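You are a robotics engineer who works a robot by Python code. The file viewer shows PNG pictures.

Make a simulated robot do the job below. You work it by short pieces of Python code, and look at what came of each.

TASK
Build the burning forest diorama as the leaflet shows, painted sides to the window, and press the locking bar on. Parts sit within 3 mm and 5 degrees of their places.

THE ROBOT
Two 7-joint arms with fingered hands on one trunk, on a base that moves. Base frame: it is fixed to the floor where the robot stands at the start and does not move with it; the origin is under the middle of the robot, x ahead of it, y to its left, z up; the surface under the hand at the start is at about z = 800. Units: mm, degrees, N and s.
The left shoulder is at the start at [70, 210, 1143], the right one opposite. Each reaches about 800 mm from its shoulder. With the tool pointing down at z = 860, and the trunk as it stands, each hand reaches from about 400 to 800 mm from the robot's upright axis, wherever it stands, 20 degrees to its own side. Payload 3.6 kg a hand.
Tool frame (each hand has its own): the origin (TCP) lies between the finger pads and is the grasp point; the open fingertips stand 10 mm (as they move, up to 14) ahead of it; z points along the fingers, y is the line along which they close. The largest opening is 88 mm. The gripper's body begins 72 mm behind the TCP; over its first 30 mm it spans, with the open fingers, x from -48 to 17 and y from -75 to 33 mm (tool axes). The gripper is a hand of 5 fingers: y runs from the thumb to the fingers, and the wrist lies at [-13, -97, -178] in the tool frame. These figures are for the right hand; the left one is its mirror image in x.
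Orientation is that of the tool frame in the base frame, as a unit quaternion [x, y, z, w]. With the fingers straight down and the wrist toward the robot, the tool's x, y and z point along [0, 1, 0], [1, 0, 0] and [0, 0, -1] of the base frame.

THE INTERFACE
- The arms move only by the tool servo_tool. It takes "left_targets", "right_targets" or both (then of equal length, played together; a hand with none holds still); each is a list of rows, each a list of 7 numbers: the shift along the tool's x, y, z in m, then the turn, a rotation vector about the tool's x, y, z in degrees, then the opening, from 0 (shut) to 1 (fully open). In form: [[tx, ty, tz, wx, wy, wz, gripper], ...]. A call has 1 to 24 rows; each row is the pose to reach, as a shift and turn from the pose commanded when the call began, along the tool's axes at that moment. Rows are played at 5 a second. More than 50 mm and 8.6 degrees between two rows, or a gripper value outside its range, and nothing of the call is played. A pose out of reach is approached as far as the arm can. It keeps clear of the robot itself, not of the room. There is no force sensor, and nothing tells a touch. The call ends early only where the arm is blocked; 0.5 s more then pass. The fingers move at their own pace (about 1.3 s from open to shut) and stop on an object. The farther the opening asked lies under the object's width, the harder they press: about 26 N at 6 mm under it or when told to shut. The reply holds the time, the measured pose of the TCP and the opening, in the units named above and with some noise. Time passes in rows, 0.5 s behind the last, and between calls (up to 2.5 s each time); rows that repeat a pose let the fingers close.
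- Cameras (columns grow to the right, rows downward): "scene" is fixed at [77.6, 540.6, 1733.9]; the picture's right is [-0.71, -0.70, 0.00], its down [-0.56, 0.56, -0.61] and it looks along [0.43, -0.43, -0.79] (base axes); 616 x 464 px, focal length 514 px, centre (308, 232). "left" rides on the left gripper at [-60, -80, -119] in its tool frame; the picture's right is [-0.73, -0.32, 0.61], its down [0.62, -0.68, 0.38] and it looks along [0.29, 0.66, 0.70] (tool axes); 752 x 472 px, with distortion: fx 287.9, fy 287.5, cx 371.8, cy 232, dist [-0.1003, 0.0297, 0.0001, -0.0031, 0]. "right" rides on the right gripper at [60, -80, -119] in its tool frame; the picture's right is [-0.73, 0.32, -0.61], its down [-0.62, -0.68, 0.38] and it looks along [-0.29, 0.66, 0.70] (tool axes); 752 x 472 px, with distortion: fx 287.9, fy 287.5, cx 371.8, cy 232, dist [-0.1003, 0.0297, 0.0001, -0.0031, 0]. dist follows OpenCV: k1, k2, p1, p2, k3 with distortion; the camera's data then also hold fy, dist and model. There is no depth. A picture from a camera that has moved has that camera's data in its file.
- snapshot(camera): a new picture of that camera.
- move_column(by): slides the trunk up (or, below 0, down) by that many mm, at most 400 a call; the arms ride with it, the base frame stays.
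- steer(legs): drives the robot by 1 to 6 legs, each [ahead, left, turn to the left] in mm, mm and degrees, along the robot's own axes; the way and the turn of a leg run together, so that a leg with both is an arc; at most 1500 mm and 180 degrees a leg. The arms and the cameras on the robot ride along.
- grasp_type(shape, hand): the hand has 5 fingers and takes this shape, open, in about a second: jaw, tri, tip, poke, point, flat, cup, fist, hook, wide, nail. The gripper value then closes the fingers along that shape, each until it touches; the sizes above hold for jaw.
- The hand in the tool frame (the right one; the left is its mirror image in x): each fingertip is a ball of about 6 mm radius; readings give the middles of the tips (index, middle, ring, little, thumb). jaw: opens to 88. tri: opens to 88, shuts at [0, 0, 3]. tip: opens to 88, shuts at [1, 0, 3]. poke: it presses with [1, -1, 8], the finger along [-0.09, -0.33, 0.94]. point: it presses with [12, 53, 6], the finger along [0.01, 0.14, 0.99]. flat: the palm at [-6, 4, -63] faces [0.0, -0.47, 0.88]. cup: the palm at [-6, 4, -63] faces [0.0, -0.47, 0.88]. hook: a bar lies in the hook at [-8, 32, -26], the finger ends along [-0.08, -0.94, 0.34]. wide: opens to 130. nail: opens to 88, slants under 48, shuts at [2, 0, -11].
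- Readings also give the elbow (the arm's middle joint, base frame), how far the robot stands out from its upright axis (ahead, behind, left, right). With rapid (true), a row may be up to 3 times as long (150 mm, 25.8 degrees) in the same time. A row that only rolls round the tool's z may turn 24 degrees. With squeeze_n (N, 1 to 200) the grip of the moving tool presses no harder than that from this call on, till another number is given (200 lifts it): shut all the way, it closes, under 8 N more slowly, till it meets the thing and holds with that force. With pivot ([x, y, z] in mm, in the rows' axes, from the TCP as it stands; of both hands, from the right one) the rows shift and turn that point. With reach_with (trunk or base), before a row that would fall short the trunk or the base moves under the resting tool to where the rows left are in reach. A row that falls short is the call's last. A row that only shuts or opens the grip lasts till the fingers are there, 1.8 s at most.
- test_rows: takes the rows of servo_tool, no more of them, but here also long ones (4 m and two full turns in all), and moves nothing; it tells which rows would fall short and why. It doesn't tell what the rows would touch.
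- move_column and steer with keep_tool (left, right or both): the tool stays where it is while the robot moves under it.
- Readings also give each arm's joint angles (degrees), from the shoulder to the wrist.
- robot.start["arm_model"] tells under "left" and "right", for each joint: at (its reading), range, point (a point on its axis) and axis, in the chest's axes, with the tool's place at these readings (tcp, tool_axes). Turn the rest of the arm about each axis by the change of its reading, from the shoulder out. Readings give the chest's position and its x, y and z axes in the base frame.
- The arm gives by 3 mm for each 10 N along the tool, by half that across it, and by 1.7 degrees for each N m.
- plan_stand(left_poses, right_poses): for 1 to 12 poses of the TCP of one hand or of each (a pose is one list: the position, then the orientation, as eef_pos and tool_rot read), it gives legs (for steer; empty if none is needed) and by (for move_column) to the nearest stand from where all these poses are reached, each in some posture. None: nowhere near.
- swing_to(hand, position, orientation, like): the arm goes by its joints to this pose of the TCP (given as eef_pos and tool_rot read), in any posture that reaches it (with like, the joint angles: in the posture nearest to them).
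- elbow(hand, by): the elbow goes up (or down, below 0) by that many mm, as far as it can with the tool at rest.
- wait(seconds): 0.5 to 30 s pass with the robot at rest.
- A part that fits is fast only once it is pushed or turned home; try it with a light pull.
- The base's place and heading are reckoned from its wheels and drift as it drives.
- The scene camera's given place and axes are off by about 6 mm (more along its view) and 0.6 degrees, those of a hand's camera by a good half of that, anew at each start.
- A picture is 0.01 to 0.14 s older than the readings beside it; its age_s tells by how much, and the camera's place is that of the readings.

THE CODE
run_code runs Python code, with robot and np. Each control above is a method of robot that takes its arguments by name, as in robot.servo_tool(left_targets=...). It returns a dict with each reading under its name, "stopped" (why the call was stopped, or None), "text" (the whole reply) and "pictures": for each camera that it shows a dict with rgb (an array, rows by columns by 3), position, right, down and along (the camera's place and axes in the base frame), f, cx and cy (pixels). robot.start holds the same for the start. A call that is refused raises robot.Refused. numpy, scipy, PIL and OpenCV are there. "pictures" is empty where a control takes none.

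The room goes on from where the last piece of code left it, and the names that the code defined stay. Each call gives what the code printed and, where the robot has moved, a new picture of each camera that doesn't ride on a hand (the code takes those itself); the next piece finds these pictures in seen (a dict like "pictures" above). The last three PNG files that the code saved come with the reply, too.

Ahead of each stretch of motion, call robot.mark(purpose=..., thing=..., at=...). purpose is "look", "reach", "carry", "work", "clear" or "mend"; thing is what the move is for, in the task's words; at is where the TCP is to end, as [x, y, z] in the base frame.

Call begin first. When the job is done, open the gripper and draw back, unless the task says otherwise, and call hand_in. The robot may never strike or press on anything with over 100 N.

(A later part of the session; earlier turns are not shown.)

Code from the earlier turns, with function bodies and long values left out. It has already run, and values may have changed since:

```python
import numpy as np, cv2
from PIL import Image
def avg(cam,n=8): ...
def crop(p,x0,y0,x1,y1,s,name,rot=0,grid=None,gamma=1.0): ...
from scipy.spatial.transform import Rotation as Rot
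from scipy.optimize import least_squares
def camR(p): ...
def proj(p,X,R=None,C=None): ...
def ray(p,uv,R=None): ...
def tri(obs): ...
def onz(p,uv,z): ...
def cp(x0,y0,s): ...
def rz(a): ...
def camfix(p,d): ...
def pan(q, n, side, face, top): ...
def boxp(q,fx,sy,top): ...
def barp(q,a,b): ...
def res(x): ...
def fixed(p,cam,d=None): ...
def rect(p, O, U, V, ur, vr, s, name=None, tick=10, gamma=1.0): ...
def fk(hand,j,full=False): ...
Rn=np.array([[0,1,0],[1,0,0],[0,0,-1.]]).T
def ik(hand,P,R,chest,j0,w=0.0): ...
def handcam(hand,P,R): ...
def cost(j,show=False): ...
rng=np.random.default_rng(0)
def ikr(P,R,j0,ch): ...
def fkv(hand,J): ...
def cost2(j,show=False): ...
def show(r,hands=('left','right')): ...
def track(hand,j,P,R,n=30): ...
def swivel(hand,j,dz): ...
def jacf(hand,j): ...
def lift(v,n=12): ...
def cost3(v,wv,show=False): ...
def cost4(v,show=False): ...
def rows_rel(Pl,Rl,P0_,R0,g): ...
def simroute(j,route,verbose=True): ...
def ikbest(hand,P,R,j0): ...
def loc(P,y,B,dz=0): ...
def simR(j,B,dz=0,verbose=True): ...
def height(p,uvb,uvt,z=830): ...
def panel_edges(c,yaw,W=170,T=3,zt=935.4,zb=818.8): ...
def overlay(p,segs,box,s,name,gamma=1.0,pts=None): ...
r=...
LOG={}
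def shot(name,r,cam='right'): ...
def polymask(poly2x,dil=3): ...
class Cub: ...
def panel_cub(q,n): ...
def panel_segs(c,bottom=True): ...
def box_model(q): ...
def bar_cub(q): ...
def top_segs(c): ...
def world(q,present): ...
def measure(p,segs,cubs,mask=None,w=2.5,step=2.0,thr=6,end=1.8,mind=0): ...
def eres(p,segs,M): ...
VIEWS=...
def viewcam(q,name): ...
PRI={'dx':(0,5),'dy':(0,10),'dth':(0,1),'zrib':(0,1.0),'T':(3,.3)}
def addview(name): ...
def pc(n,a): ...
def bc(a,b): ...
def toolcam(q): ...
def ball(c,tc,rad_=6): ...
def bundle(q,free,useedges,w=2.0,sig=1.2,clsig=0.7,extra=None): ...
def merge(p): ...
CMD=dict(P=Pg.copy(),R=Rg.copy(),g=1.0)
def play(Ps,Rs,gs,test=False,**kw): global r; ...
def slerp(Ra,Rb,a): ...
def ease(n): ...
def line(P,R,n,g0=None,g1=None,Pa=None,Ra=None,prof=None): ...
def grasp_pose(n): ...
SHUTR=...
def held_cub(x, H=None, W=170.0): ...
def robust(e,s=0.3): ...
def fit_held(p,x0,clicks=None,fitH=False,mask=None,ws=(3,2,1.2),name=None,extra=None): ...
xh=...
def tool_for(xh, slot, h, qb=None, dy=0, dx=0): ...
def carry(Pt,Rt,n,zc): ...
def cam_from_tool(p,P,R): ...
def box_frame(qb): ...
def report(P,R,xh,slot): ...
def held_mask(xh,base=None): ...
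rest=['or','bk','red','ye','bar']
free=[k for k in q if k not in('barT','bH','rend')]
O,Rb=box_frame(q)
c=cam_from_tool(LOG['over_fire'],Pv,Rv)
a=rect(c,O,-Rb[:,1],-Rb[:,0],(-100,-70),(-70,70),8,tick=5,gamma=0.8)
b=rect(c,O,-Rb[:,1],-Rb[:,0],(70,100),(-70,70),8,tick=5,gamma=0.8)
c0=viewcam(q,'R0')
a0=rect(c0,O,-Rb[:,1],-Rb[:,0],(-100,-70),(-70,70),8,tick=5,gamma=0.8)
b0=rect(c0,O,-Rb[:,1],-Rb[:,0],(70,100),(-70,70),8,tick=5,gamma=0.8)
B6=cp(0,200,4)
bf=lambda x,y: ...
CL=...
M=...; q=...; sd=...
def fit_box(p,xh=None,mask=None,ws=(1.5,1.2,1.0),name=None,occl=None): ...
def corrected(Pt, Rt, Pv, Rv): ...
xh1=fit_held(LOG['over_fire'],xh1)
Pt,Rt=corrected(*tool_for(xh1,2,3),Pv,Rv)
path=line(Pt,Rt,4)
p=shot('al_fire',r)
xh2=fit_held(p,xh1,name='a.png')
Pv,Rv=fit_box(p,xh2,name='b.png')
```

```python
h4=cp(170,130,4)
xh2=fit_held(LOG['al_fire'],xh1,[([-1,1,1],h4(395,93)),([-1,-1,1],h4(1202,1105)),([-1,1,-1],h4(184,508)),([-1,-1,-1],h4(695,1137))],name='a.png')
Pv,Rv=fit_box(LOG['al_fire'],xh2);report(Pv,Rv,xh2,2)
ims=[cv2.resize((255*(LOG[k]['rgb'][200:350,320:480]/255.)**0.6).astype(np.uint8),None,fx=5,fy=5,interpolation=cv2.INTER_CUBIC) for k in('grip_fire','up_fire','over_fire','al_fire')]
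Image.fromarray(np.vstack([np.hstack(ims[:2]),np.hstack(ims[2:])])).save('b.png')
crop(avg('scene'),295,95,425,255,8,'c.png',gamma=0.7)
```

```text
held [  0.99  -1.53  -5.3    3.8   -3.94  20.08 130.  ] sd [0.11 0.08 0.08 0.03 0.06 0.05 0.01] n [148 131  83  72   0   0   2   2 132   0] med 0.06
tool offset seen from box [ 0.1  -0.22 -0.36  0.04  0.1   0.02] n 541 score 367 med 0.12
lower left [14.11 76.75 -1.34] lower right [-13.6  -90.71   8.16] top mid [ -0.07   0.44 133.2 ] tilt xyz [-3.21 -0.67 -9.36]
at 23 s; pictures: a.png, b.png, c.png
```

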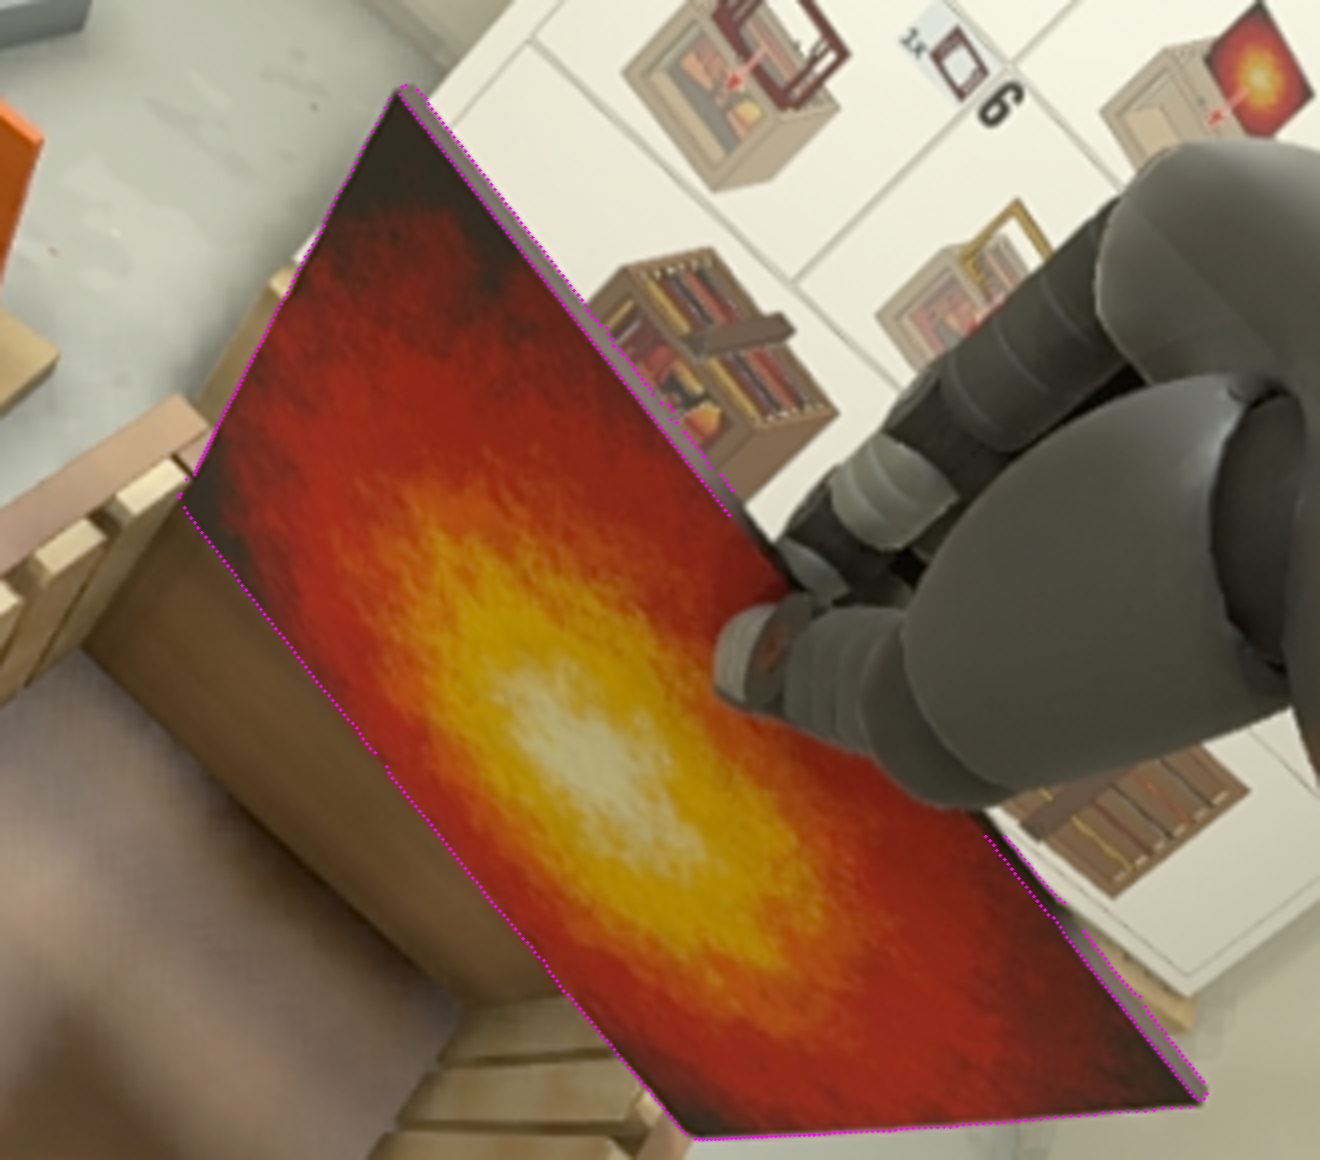

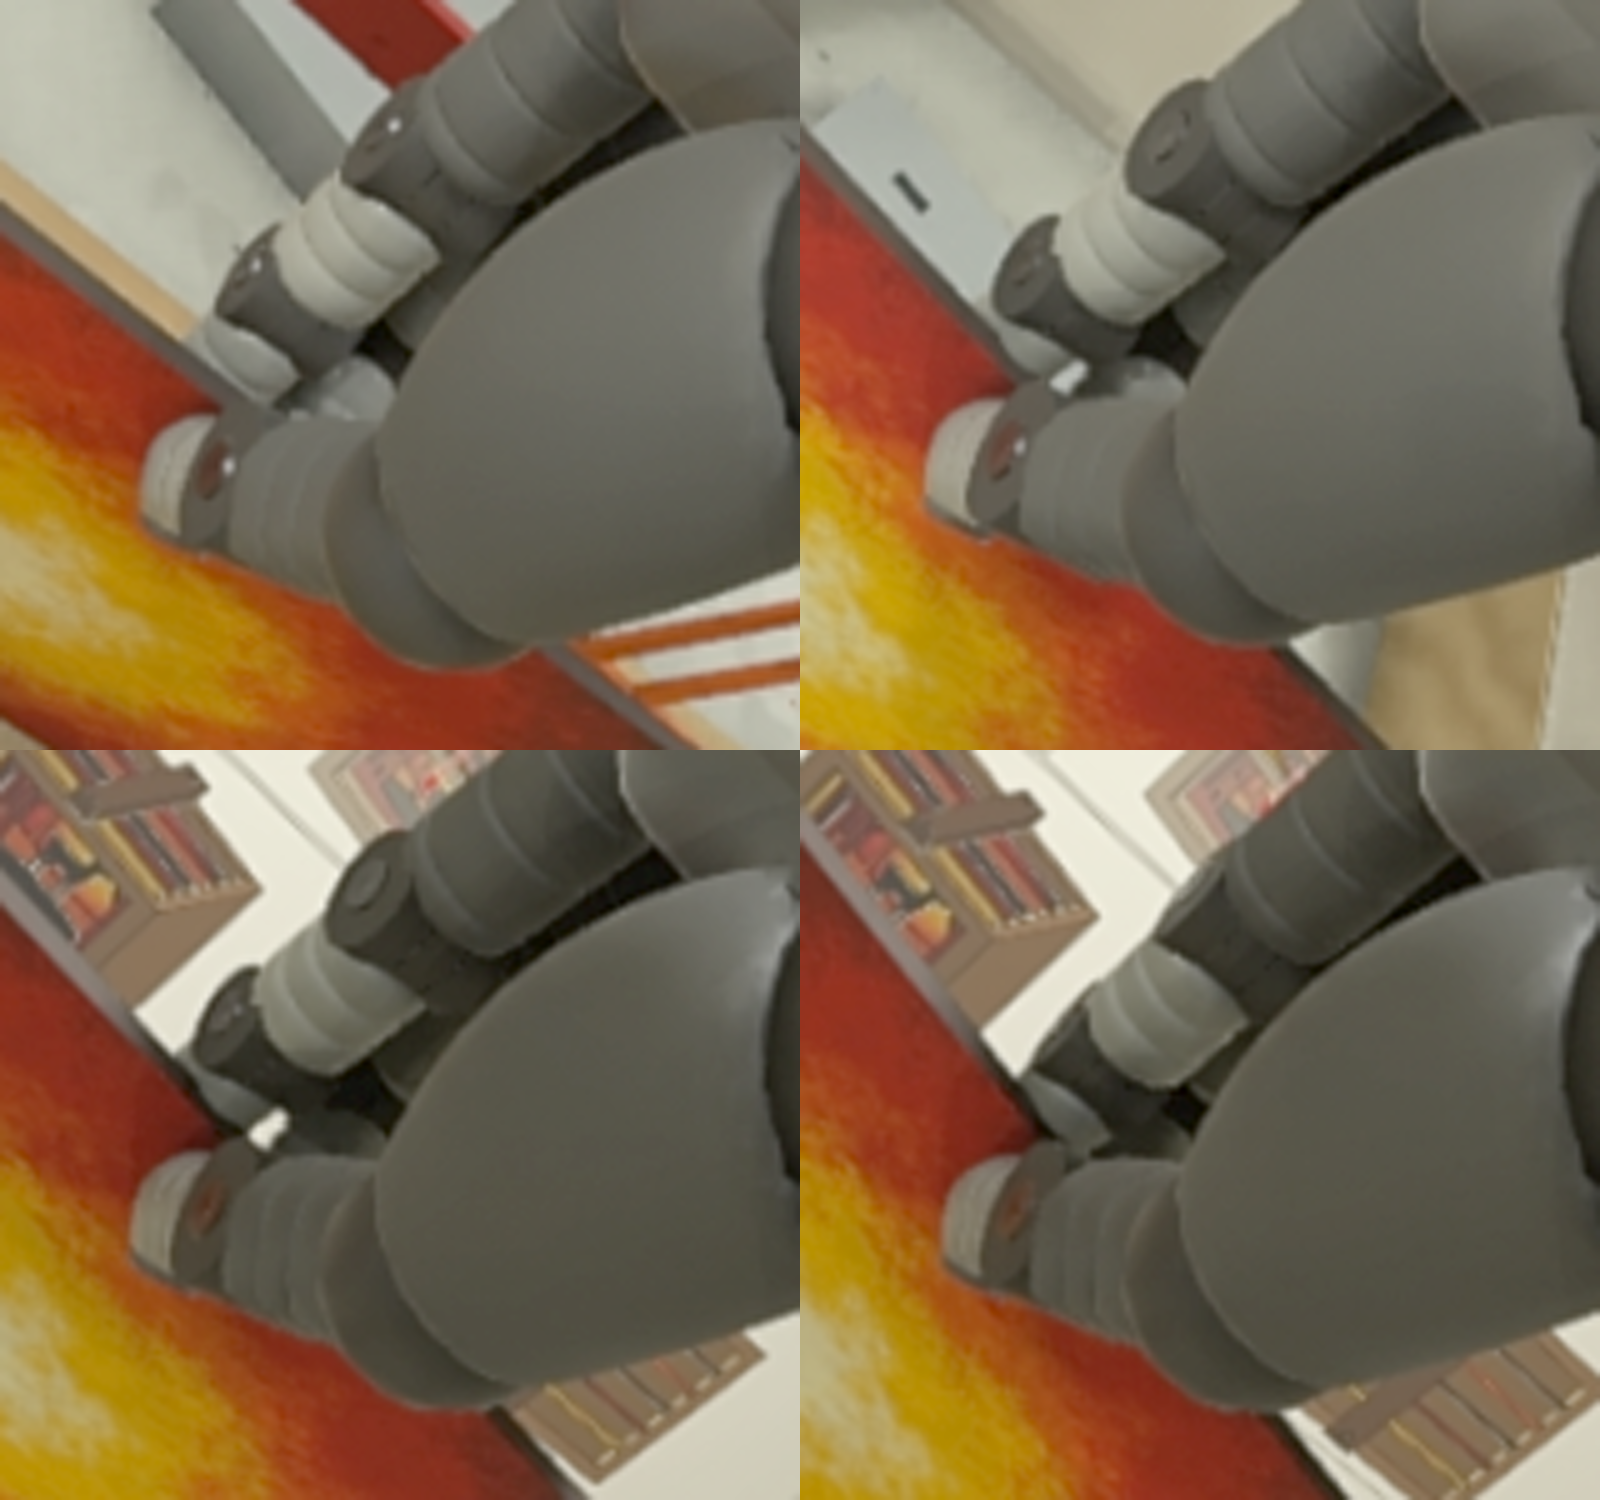

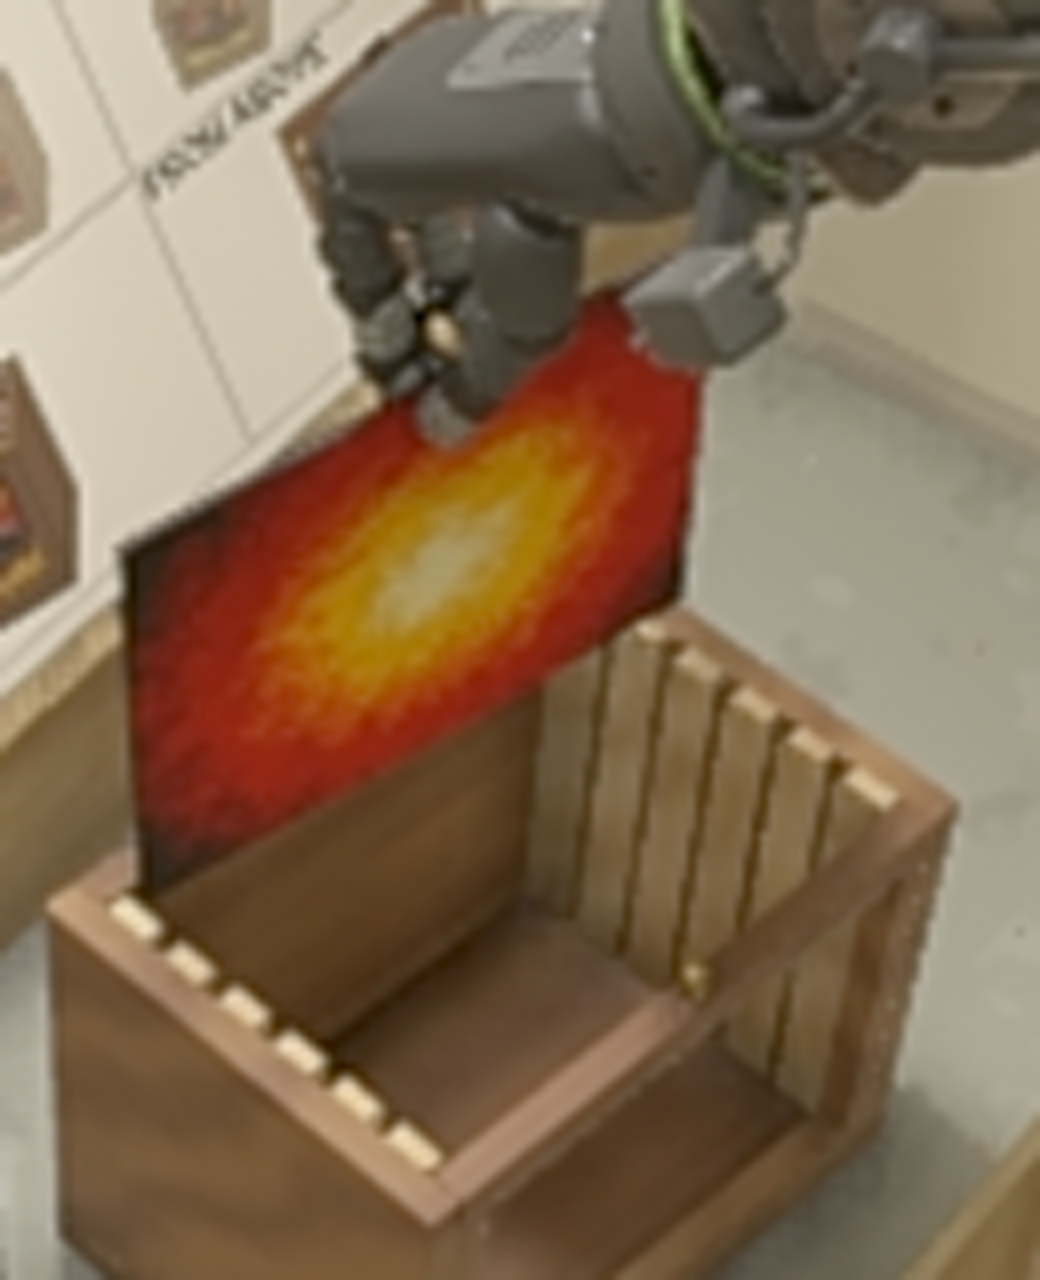

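```python
Pt=CMD['P']+[0,0,11]
robot.mark(purpose='mend',thing='fire panel (turned in the fingers)',at=Pt.round(1).tolist())
Rt=rz(-4)@CMD['R']
play(*line(Pt,Rt,3))
p=shot('m1_fire',r);xh3=fit_held(p,xh2)
play([CMD['P']]*3,[CMD['R']]*3,0.0,squeeze_n=7)
p=shot('m2_fire',r);crop(p,170,130,500,420,4,'a.png',gamma=0.7)
```

```text
t 24.3 stopped None chest [-39.6, 420.8, 1293.8] base [-41.9, 419.8, 0.0] out [597.0, 267.0, 581.0, 564.0]
  right [520.9, -18.0, 1083.7] [-0.01 -3.89  5.03] open 0.0 j [109.6, 76.5, -120.5, 91.8, -95.2, 38.3, -165.7] elb [123.8, -82.7, 1310.9]
  cmd [ 520.39  -18.28 1083.6 ] tips [[1.2, 3.9, 4.1], [-8.3, 1.5, 2.6], [-22.1, -1.3, -1.5], [-34.6, 0.9, -9.4], [0.0, -6.7, 2.0]]
held [  4.93  -1.33  -7.04   3.43  -5.49  20.46 130.  ] sd [0.21 0.23 0.23 0.1  0.1  0.11 0.01] n [38 53  6 74  0  0  0  0 44  0] med 0.2
t 25.5 stopped None chest [-39.6, 420.9, 1293.8] base [-41.9, 419.8, 0.0] out [597.0, 267.0, 581.0, 564.0]
  right [520.9, -17.9, 1083.7] [-0.01 -3.89  5.03] open 0.0 j [109.6, 76.5, -120.5, 91.8, -95.2, 38.3, -165.7] elb [123.8, -82.7, 1310.9]
  cmd [ 520.39  -18.28 1083.6 ] tips [[4.9, 3.2, 4.5], [-9.0, 2.7, 1.7], [-23.4, 1.4, -1.8], [-34.6, 0.9, -9.4], [-1.2, -8.0, 3.2]]
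at 26 s; pictures: scene, a.png
```

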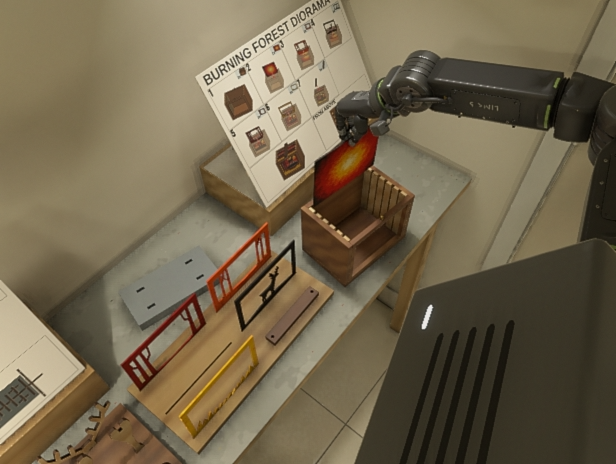

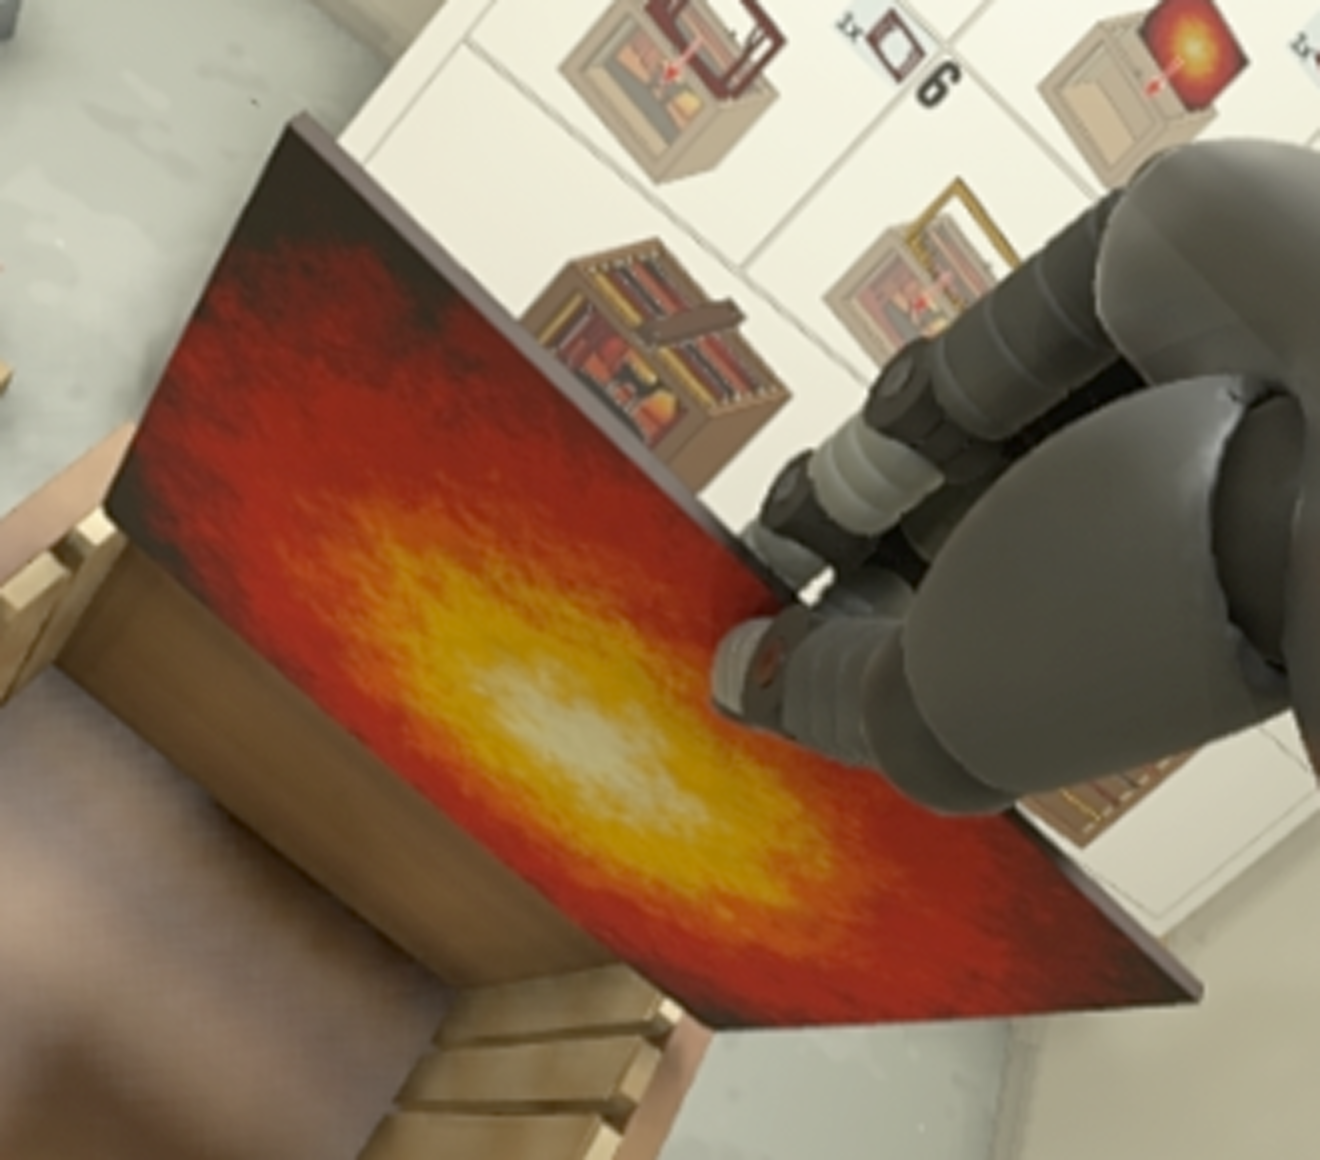

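```python
from scipy.ndimage import gaussian_filter
from scipy.optimize import minimize
def auto_held(p,x0,mask=None,name=None,span=(2,1,1.5,3,5,9),N=6000):
    tc=toolcam(q);tc['rgb']=p['rgb'];tc['rgbf']=p['rgbf'];mask=SHUTR if mask is None else mask
    img=p['rgbf'];gx=gaussian_filter(img,(1.5,1.5,0),order=(0,1,0));gy=gaussian_filter(img,(1.5,1.5,0),order=(1,0,0))
    t=np.linspace(0.03,0.97,24)[:,None];E=[([1,1,1],[1,-1,1]),([-1,1,1],[-1,1,-1]),([-1,-1,1],[-1,-1,-1]),([-1,1,-1],[-1,-1,-1])]
    loc_=np.vstack([np.array(a)+t*(np.array(b)-np.array(a)) for a,b in E])*[1.5,85,65]-[0,0,65]
    def sc(x):
        R=cv2.Rodrigues(np.radians(x[3:6]))[0]@Rn.T;uv=proj(tc,x[:3]+loc_@R.T,Rcc).reshape(4,-1,2);d=np.gradient(uv,axis=1);d/=np.linalg.norm(d,axis=2,keepdims=True);uv=uv.reshape(-1,2);d=d.reshape(-1,2)
        u=uv[:,0].round().clip(0,751).astype(int);v=uv[:,1].round().clip(0,471).astype(int)
        g=np.linalg.norm(-gx[v,u]*d[:,1:2]+gy[v,u]*d[:,0:1],axis=1);return -(np.minimum(g,18)*(mask[v,u]==0)).sum()
    Rcc=camR(tc);X=np.array(x0[:6])+rng.normal(0,1,(N,6))*np.array(span)*0.7;X[0]=x0[:6];S_=np.array([sc(x) for x in X])
    for it in range(6):
        top=X[np.argsort(S_)[:12]];X=np.vstack([top,np.repeat(top,60,0)+rng.normal(0,1,(720,6))*np.array([1,.6,.8,1,1,1.2])*0.75**it]);S_=np.array([sc(x) for x in X])
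    return fit_held(p,X[np.argmin(S_)],mask=mask,ws=(2.5,1.8,1.2),name=name)
xh3=auto_held(LOG['m1_fire'],xh2)
xh4=auto_held(LOG['m2_fire'],xh1,name='a.png');Pv,Rv=fit_box(LOG['m2_fire'],xh4);report(Pv,Rv,xh4,2)
```

```text
held [  0.86  -1.79  -4.95   2.37  -4.78  16.02 130.  ] sd [0.11 0.08 0.09 0.03 0.06 0.05 0.01] n [148 130  81  72   0   0   2   2 128   0] med 0.06
held [  1.07  -3.69  -1.81   0.79  -0.63   7.74 130.  ] sd [0.14 0.13 0.17 0.04 0.09 0.07 0.01] n [  4 138  68  67   0   0   0   1 123   0] med 0.1
tool offset seen from box [ 0.8  -0.15 -0.61 -0.21  0.25 -0.03] n 633 score 334 med 0.2
lower left [ 7.39 83.39  9.2 ] lower right [  4.8  -86.59  10.24] top mid [ -0.41  -0.71 139.56] tilt xyz [-0.35 -2.88 -0.86]
at 26 s; pictures: a.png
```

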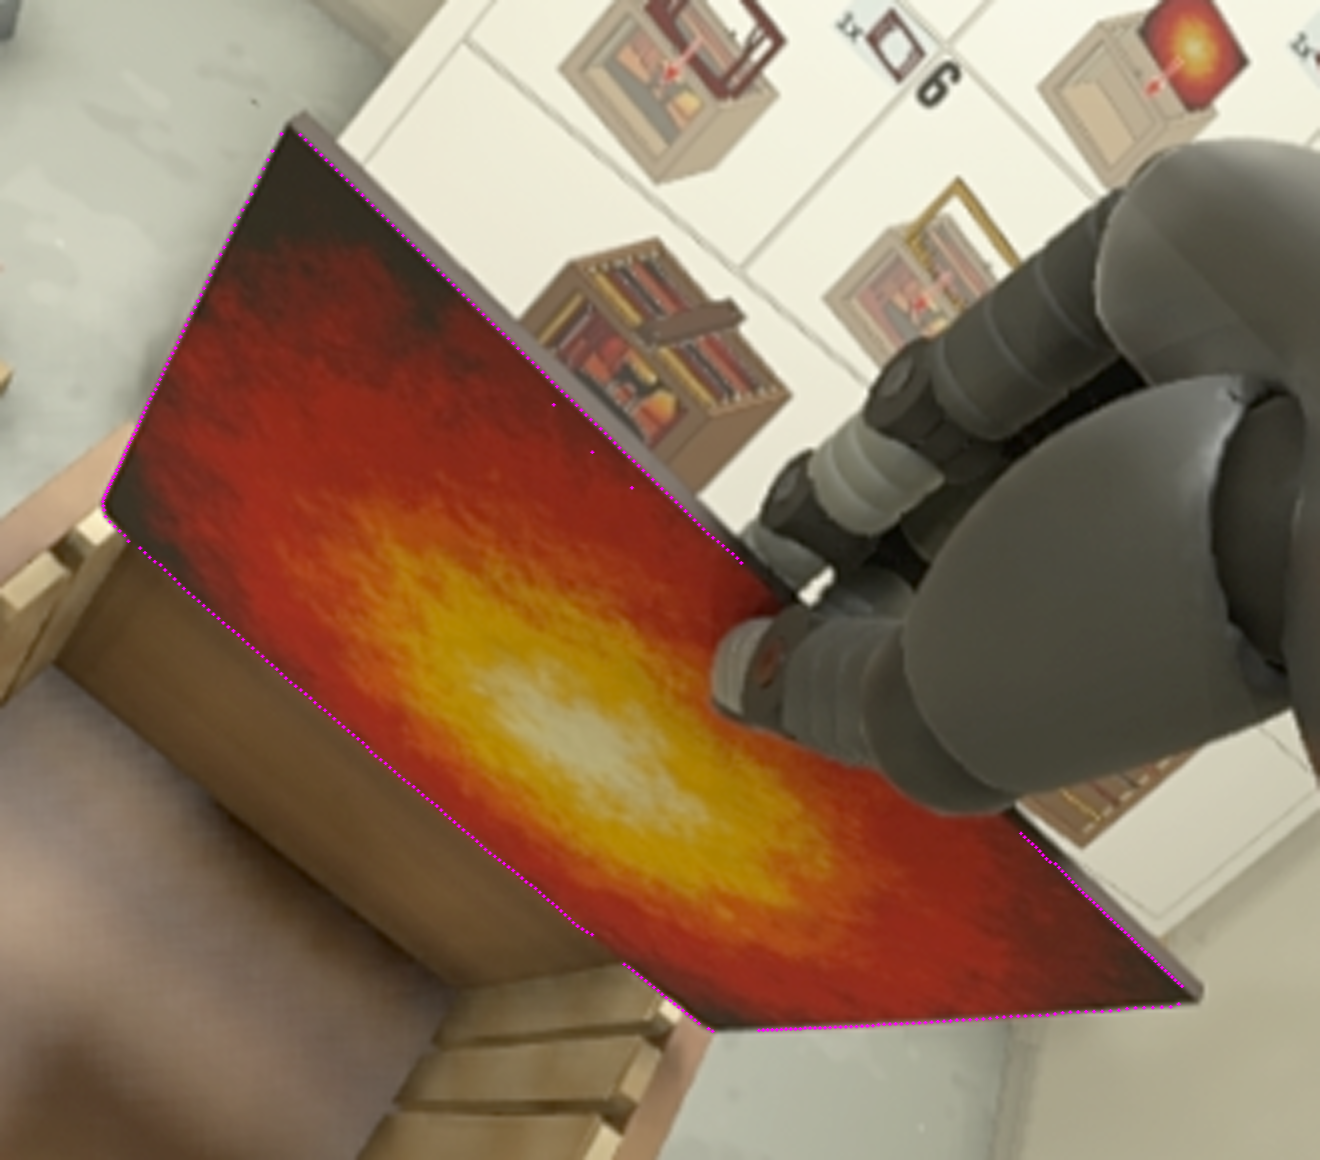

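```python
def fit_held(p,x0,clicks=None,mask=None,ws=(2.5,1.8,1.2),name=None,extra=None,quiet=False):
    tc=toolcam(q);tc['rgb']=p['rgb'];tc['rgbf']=p['rgbf'];x=np.array(x0[:6],float);mask=SHUTR if mask is None else mask
    if clicks: x=least_squares(lambda x:np.concatenate([proj(tc,held_cub(x).pt(a))[0]-uv for a,uv in clicks]),x).x
    sgf=lambda x:np.array(panel_segs(held_cub(x)))
    def run(x):
        for w in ws:
            M=measure(tc,sgf(x),[held_cub(x)]+(extra or []),mask,w=w,step=1.5)
            s=least_squares(lambda x:robust(eres(tc,sgf(x),M))/0.6,x,max_nfev=15);x=s.x
        e=eres(tc,sgf(x),M);return np.exp(-(e/0.25)**2).sum(),x,M,e
    best=run(x)
    for sgn in (1,-1):
        c=held_cub(best[1]);tg_=[proj(tc,c.pt([-1+2*sgn,b,1]))[0] for b in(1,-1)]+[proj(tc,c.pt([-1,b,-1]))[0] for b in(1,-1)]
        x1=least_squares(lambda x:(proj(tc,[held_cub(x).pt([-1,b,z]) for z in(1,-1) for b in(1,-1)])-tg_).ravel(),best[1]).x
        o=run(x1)
        if o[0]>best[0]: best=o
    sc,x,M,e=best
    if not quiet: print('held',x,'score',round(sc),'n',np.bincount(M[:,0].astype(int),minlength=10),'med',np.median(abs(e)).round(2))
    if name: overlay(tc,[],(170,130,500,420),4,name,gamma=0.7,pts=M[:,2:4])
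    return x
xh4=fit_held(LOG['m2_fire'],xh4);Pv,Rv=fit_box(LOG['m2_fire'],xh4,name='b.png');report(Pv,Rv,xh4,2)
```

```text
held [ 1.22 -3.01 -4.9   1.54 -0.76  7.86] score 459 n [144 132  80  69   0   0   2   2 124   0] med 0.06
tool offset seen from box [ 0.8  -0.29 -0.53 -0.16  0.24 -0.03] n 630 score 334 med 0.2
lower left [ 6.38 83.2  12.17] lower right [  3.42 -86.77  13.55] top mid [  0.05  -0.65 142.76] tilt xyz [-0.47 -2.15 -0.98]
at 26 s; pictures: b.png
```

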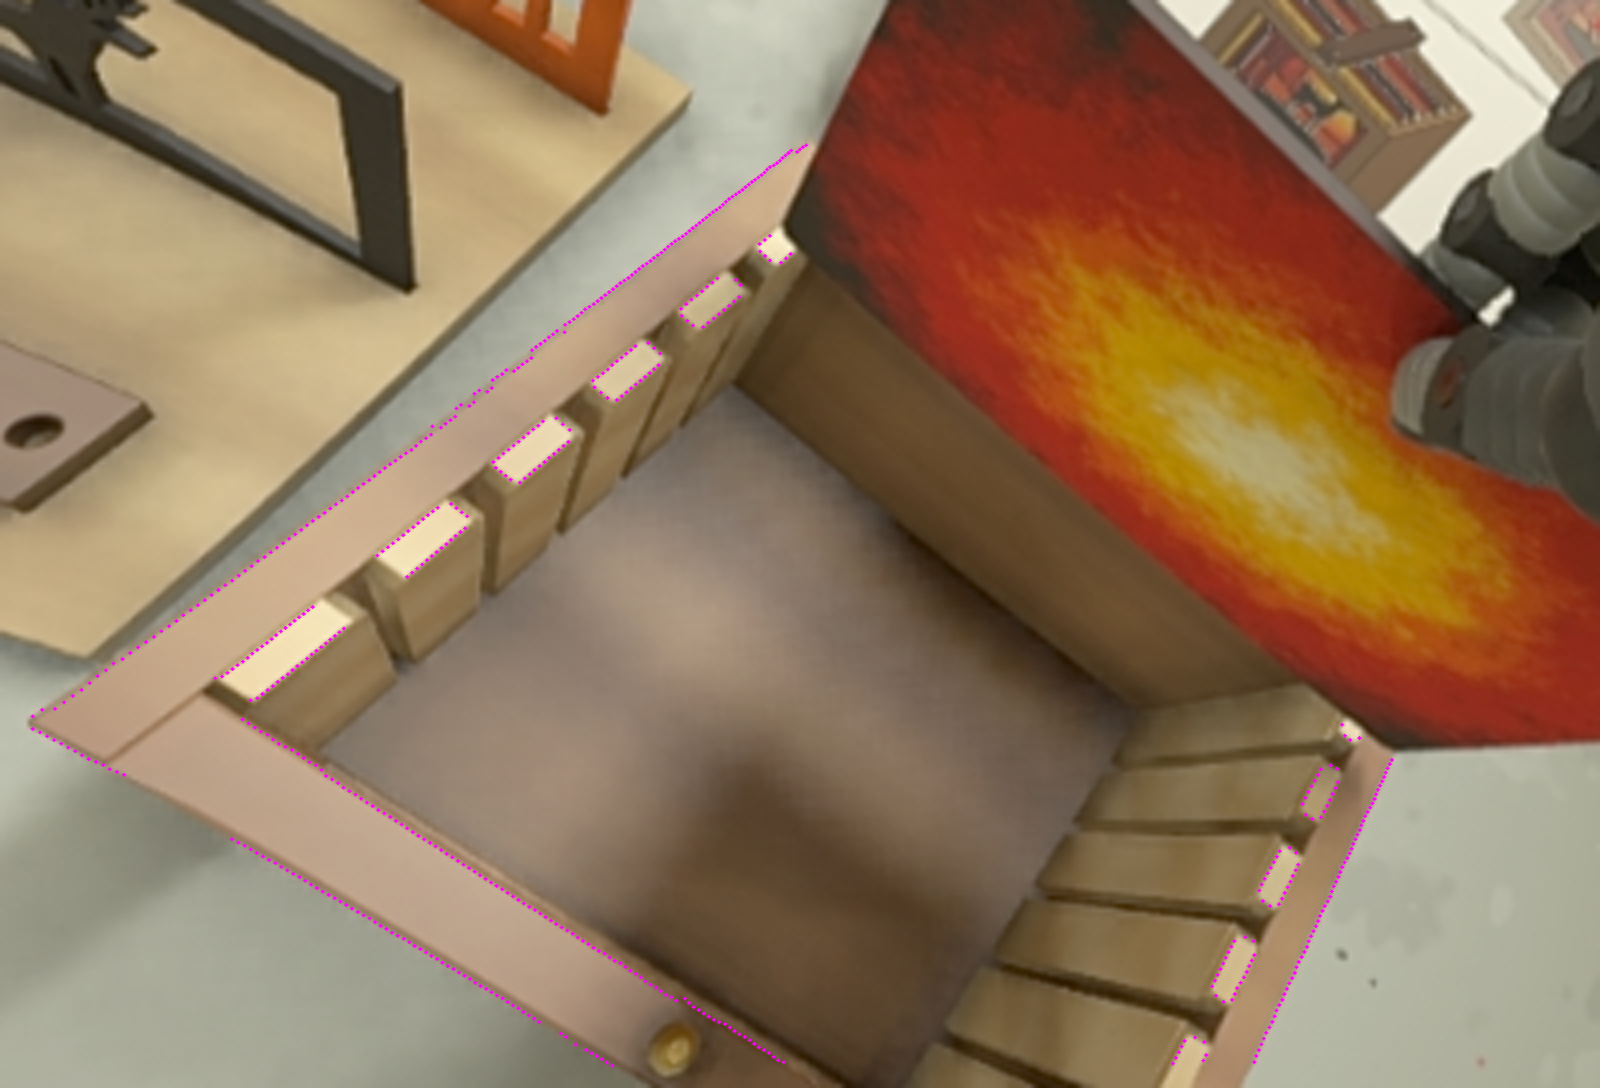

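```python
def fit_box(p,xh=None,mask=None,ws=(1.5,1.2,1.0),name=None,occl=None,grid=(0,-1.5,1.5)):
    m=merge(p);mask=SHUTR if mask is None else mask;sg,cb,f=box_model(q);sg=np.array(sg)
    wt=np.ones(len(sg));wt[:10]=0.3;wt[[1,5]]=0.1
    pose=lambda x:(m['Pm']+x[:3],Rot.from_rotvec(x[3:],degrees=True).as_matrix()@m['Rm'])
    def meas(x,w):
        P,R=pose(x);oc=list(cb)+(occl or [])
        if xh is not None: c=held_cub(xh) if not isinstance(xh,Cub) else xh;oc.append(Cub(P+R@c.c,R@c.R,c.h+[0.7,1.,1.]))
        return measure(cam_from_tool(p,P,R),sg,oc,mask,w=w,step=1.0,end=1.5)
    best=None
    for dx,dy in [(a,b) for a in grid for b in grid]:
        x=np.array([dx,dy,0,0,0,0.])
        for w in ws:
            M=meas(x,w);W_=wt[M[:,0].astype(int)];s=least_squares(lambda x:np.r_[W_*robust(eres(cam_from_tool(p,*pose(x)),sg,M))/0.6,x[:3]/1.5,x[3:]/0.12],x,max_nfev=10);x=s.x
        e=eres(cam_from_tool(p,*pose(x)),sg,M);sc=(W_*np.exp(-(e/0.3)**2)).sum()
        if best is None or sc>best[0]: best=(sc,x,M,e,W_)
    sc,x,M,e,W_=best;print('tool offset seen from box',x,'n',(W_==1).sum(),'score',round(sc),'med',np.median(abs(e[W_==1])).round(2))
    if name: overlay(cam_from_tool(p,*pose(x)),[],(0,200,400,472),4,name,gamma=0.7,pts=M[:,2:4])
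    return pose(x)
Pv,Rv=fit_box(LOG['m2_fire'],xh4);report(Pv,Rv,xh4,2)
Pt,Rt=corrected(*tool_for(xh4,2,4),Pv,Rv);print(Pt-CMD['P'],Rot.from_matrix(Rt@CMD['R'].T).as_rotvec(degrees=True))
robot.mark(purpose='carry',thing='fire panel',at=Pt.round(1).tolist())
play(*line(Pt,Rt,4))
p=shot('al2_fire',r);xh5=auto_held(p,xh4,name='a.png');Pv,Rv=fit_box(p,xh5);report(Pv,Rv,xh5,2)
```

```text
tool offset seen from box [-0.18 -0.53 -0.13 -0.01  0.03  0.09] n 371 score 372 med 0.06
lower left [ 5.68 83.26 12.8 ] lower right [  3.07 -86.72  13.73] top mid [ -0.93  -0.94 143.15] tilt xyz [-0.31 -2.34 -0.87]
[ 0.78  0.99 -9.29] [0.41 2.33 0.87]
t 27.4 stopped None chest [-39.6, 420.9, 1293.8] base [-41.9, 419.8, 0.0] out [599.0, 267.0, 581.0, 562.0]
  right [521.4, -17.9, 1074.0] [ 0.8  -1.75  6.15] open 0.0 j [108.1, 75.0, -120.3, 89.3, -90.9, 38.6, -169.8] elb [134.0, -77.3, 1311.6]
  cmd [ 521.17  -17.29 1074.31] tips [[4.9, 3.2, 4.5], [-9.0, 2.7, 1.7], [-22.1, 0.6, -0.2], [-34.6, 0.9, -9.4], [-0.5, -8.5, 1.9]]
held [ 1.37 -2.85 -4.8   1.55 -0.38  9.16] score 415 n [145 130  80  71   0   0   2   2 121   0] med 0.08
tool offset seen from box [-0.17 -0.06  0.53 -0.02  0.03  0.08] n 350 score 357 med 0.07
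lower left [ 1.82 85.65  4.49] lower right [ -1.17 -84.32   2.83] top mid [ -0.04  -0.6  133.65] tilt xyz [ 0.56 -0.15 -1.01]
at 27 s; pictures: scene, a.png
```

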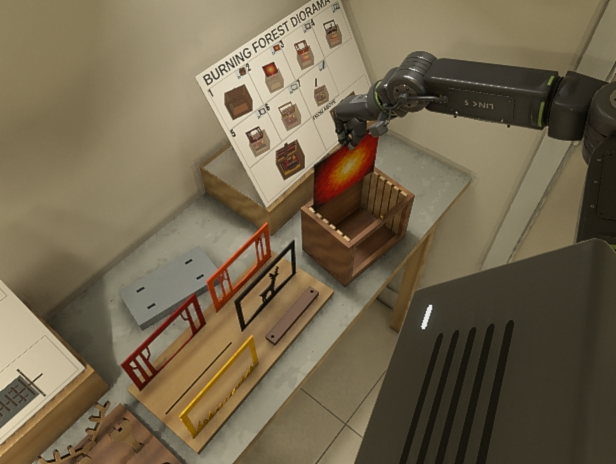

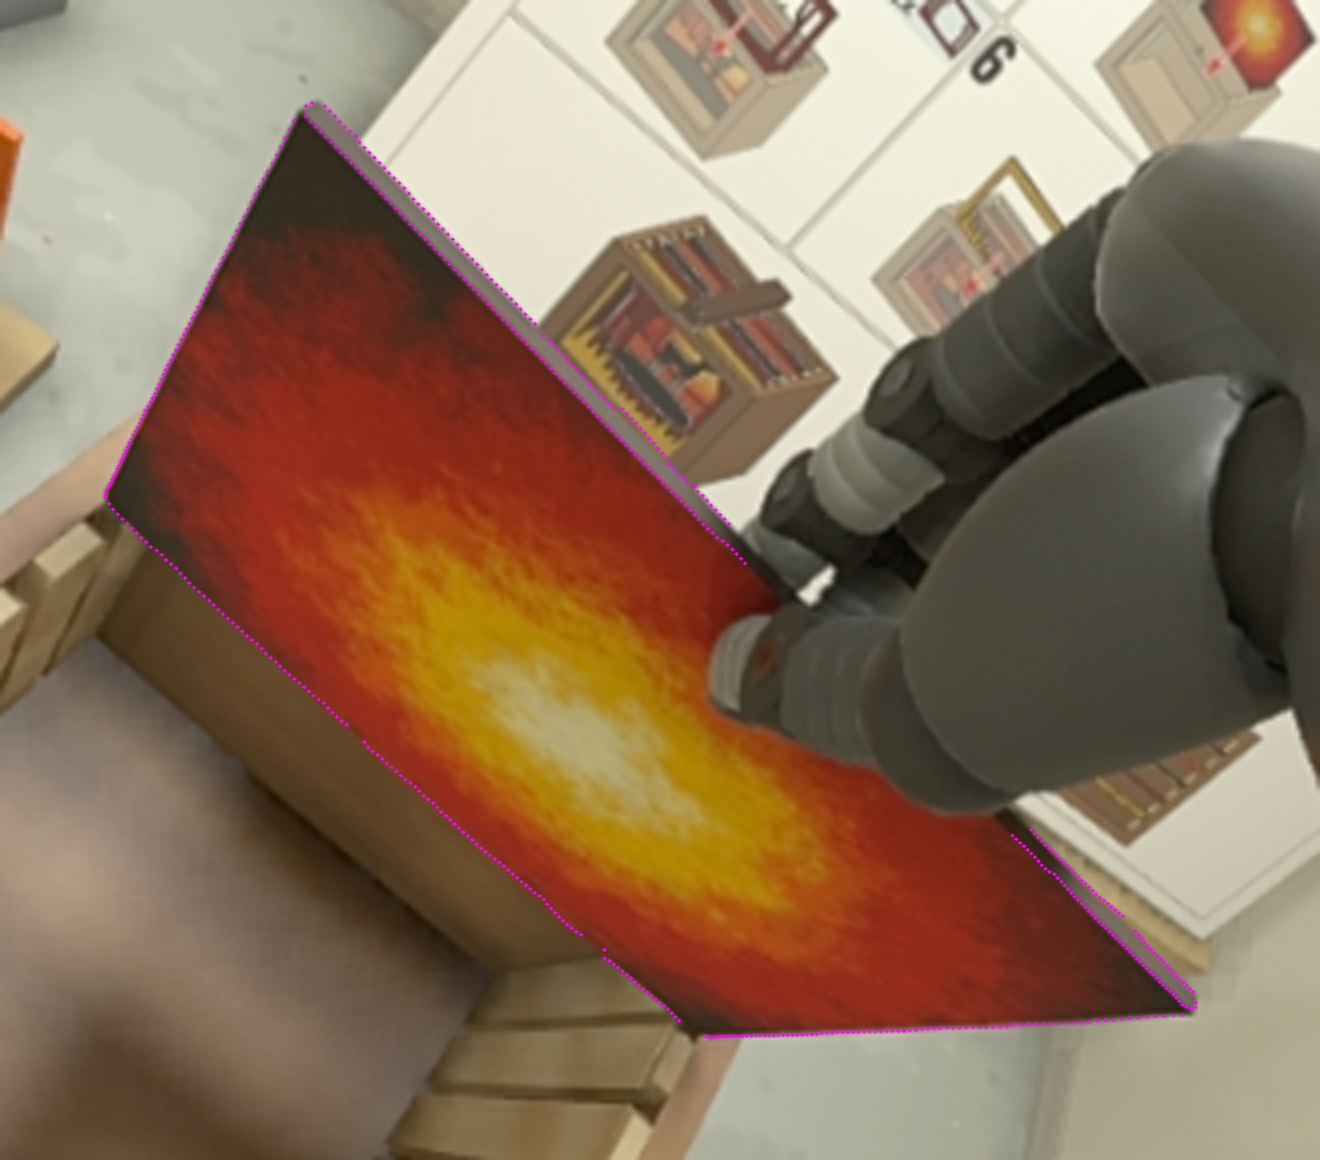

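```python
def tool_corner(xh,slot,y,h,th,dx=0):
    # lower right corner of the panel at (y,h) in the box frame, panel rolled by th (right corner lower)
    O,Rb=box_frame(q);c=held_cub(xh);Rt=Rb@Rot.from_euler('x',th,degrees=True).as_matrix()@c.R.T
    return O+Rb@[slot*19+dx,y,h]-Rt@c.pt([0,-1,-1]),Rt
ENTRY=[(-84.1,2.5,1.5),(-84.0,1.2,2.0),(-84.0,-1.2,2.0),(-84.3,-3.0,2.0),(-85.6,-3.3,2.0),(-86.1,-4.0,2.0),(-86.1,-6.5,2.0),(-86.0,-9.5,1.9),(-85.5,-13,1.3),(-85.1,-17,0.6),(-85.0,-20,0.0)]
def enter(xh,slot,Pv,Rv,seq=ENTRY):
    ps=[corrected(*tool_corner(xh,slot,*s),Pv,Rv) for s in seq];return [a for a,_ in ps],[b for _,b in ps],[0.0]*len(ps)
path=enter(xh5,2,Pv,Rv);play(*path,test=True)
robot.mark(purpose='carry',thing='fire panel into the rear slot',at=path[0][-1].round(1).tolist())
play(*path)
p=shot('in1_fire',r);xh6=auto_held(p,xh5,name='a.png');Pv,Rv=fit_box(p,xh6);report(Pv,Rv,xh6,2);crop(p,0,180,480,472,3,'b.png',gamma=0.7)
```

```text
every row is in reach
t 30.2 stopped None chest [-39.6, 422.1, 1292.4] base [-41.9, 419.8, 0.0] out [599.0, 267.0, 582.0, 559.0]
  right [521.6, -14.9, 1051.8] [ 0.46 -1.73  7.13] open 0.0 j [100.3, 74.6, -114.8, 88.3, -92.3, 36.8, -170.6] elb [140.6, -76.0, 1300.9]
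  cmd [ 521.23  -16.69 1050.66] tips [[7.6, 4.2, 3.8], [-9.0, 2.7, 1.7], [-23.3, 2.1, -0.3], [-34.6, 0.9, -9.4], [1.6, -6.4, 1.3]]
held [ 10.8   -0.01 -10.75   3.33  -8.99  10.11] score 454 n [144 139  82  70   0   0   2   2 133   0] med 0.07
tool offset seen from box [ 0.59 -0.02  0.19 -0.05  0.03  0.01] n 365 score 352 med 0.08
lower left [  0.11  77.13 -23.91] lower right [ -3.03 -90.94   1.47] top mid [  1.18  12.46 117.3 ] tilt xyz [-8.59  0.99 -1.22]
at 30 s; pictures: scene, a.png, b.png
```

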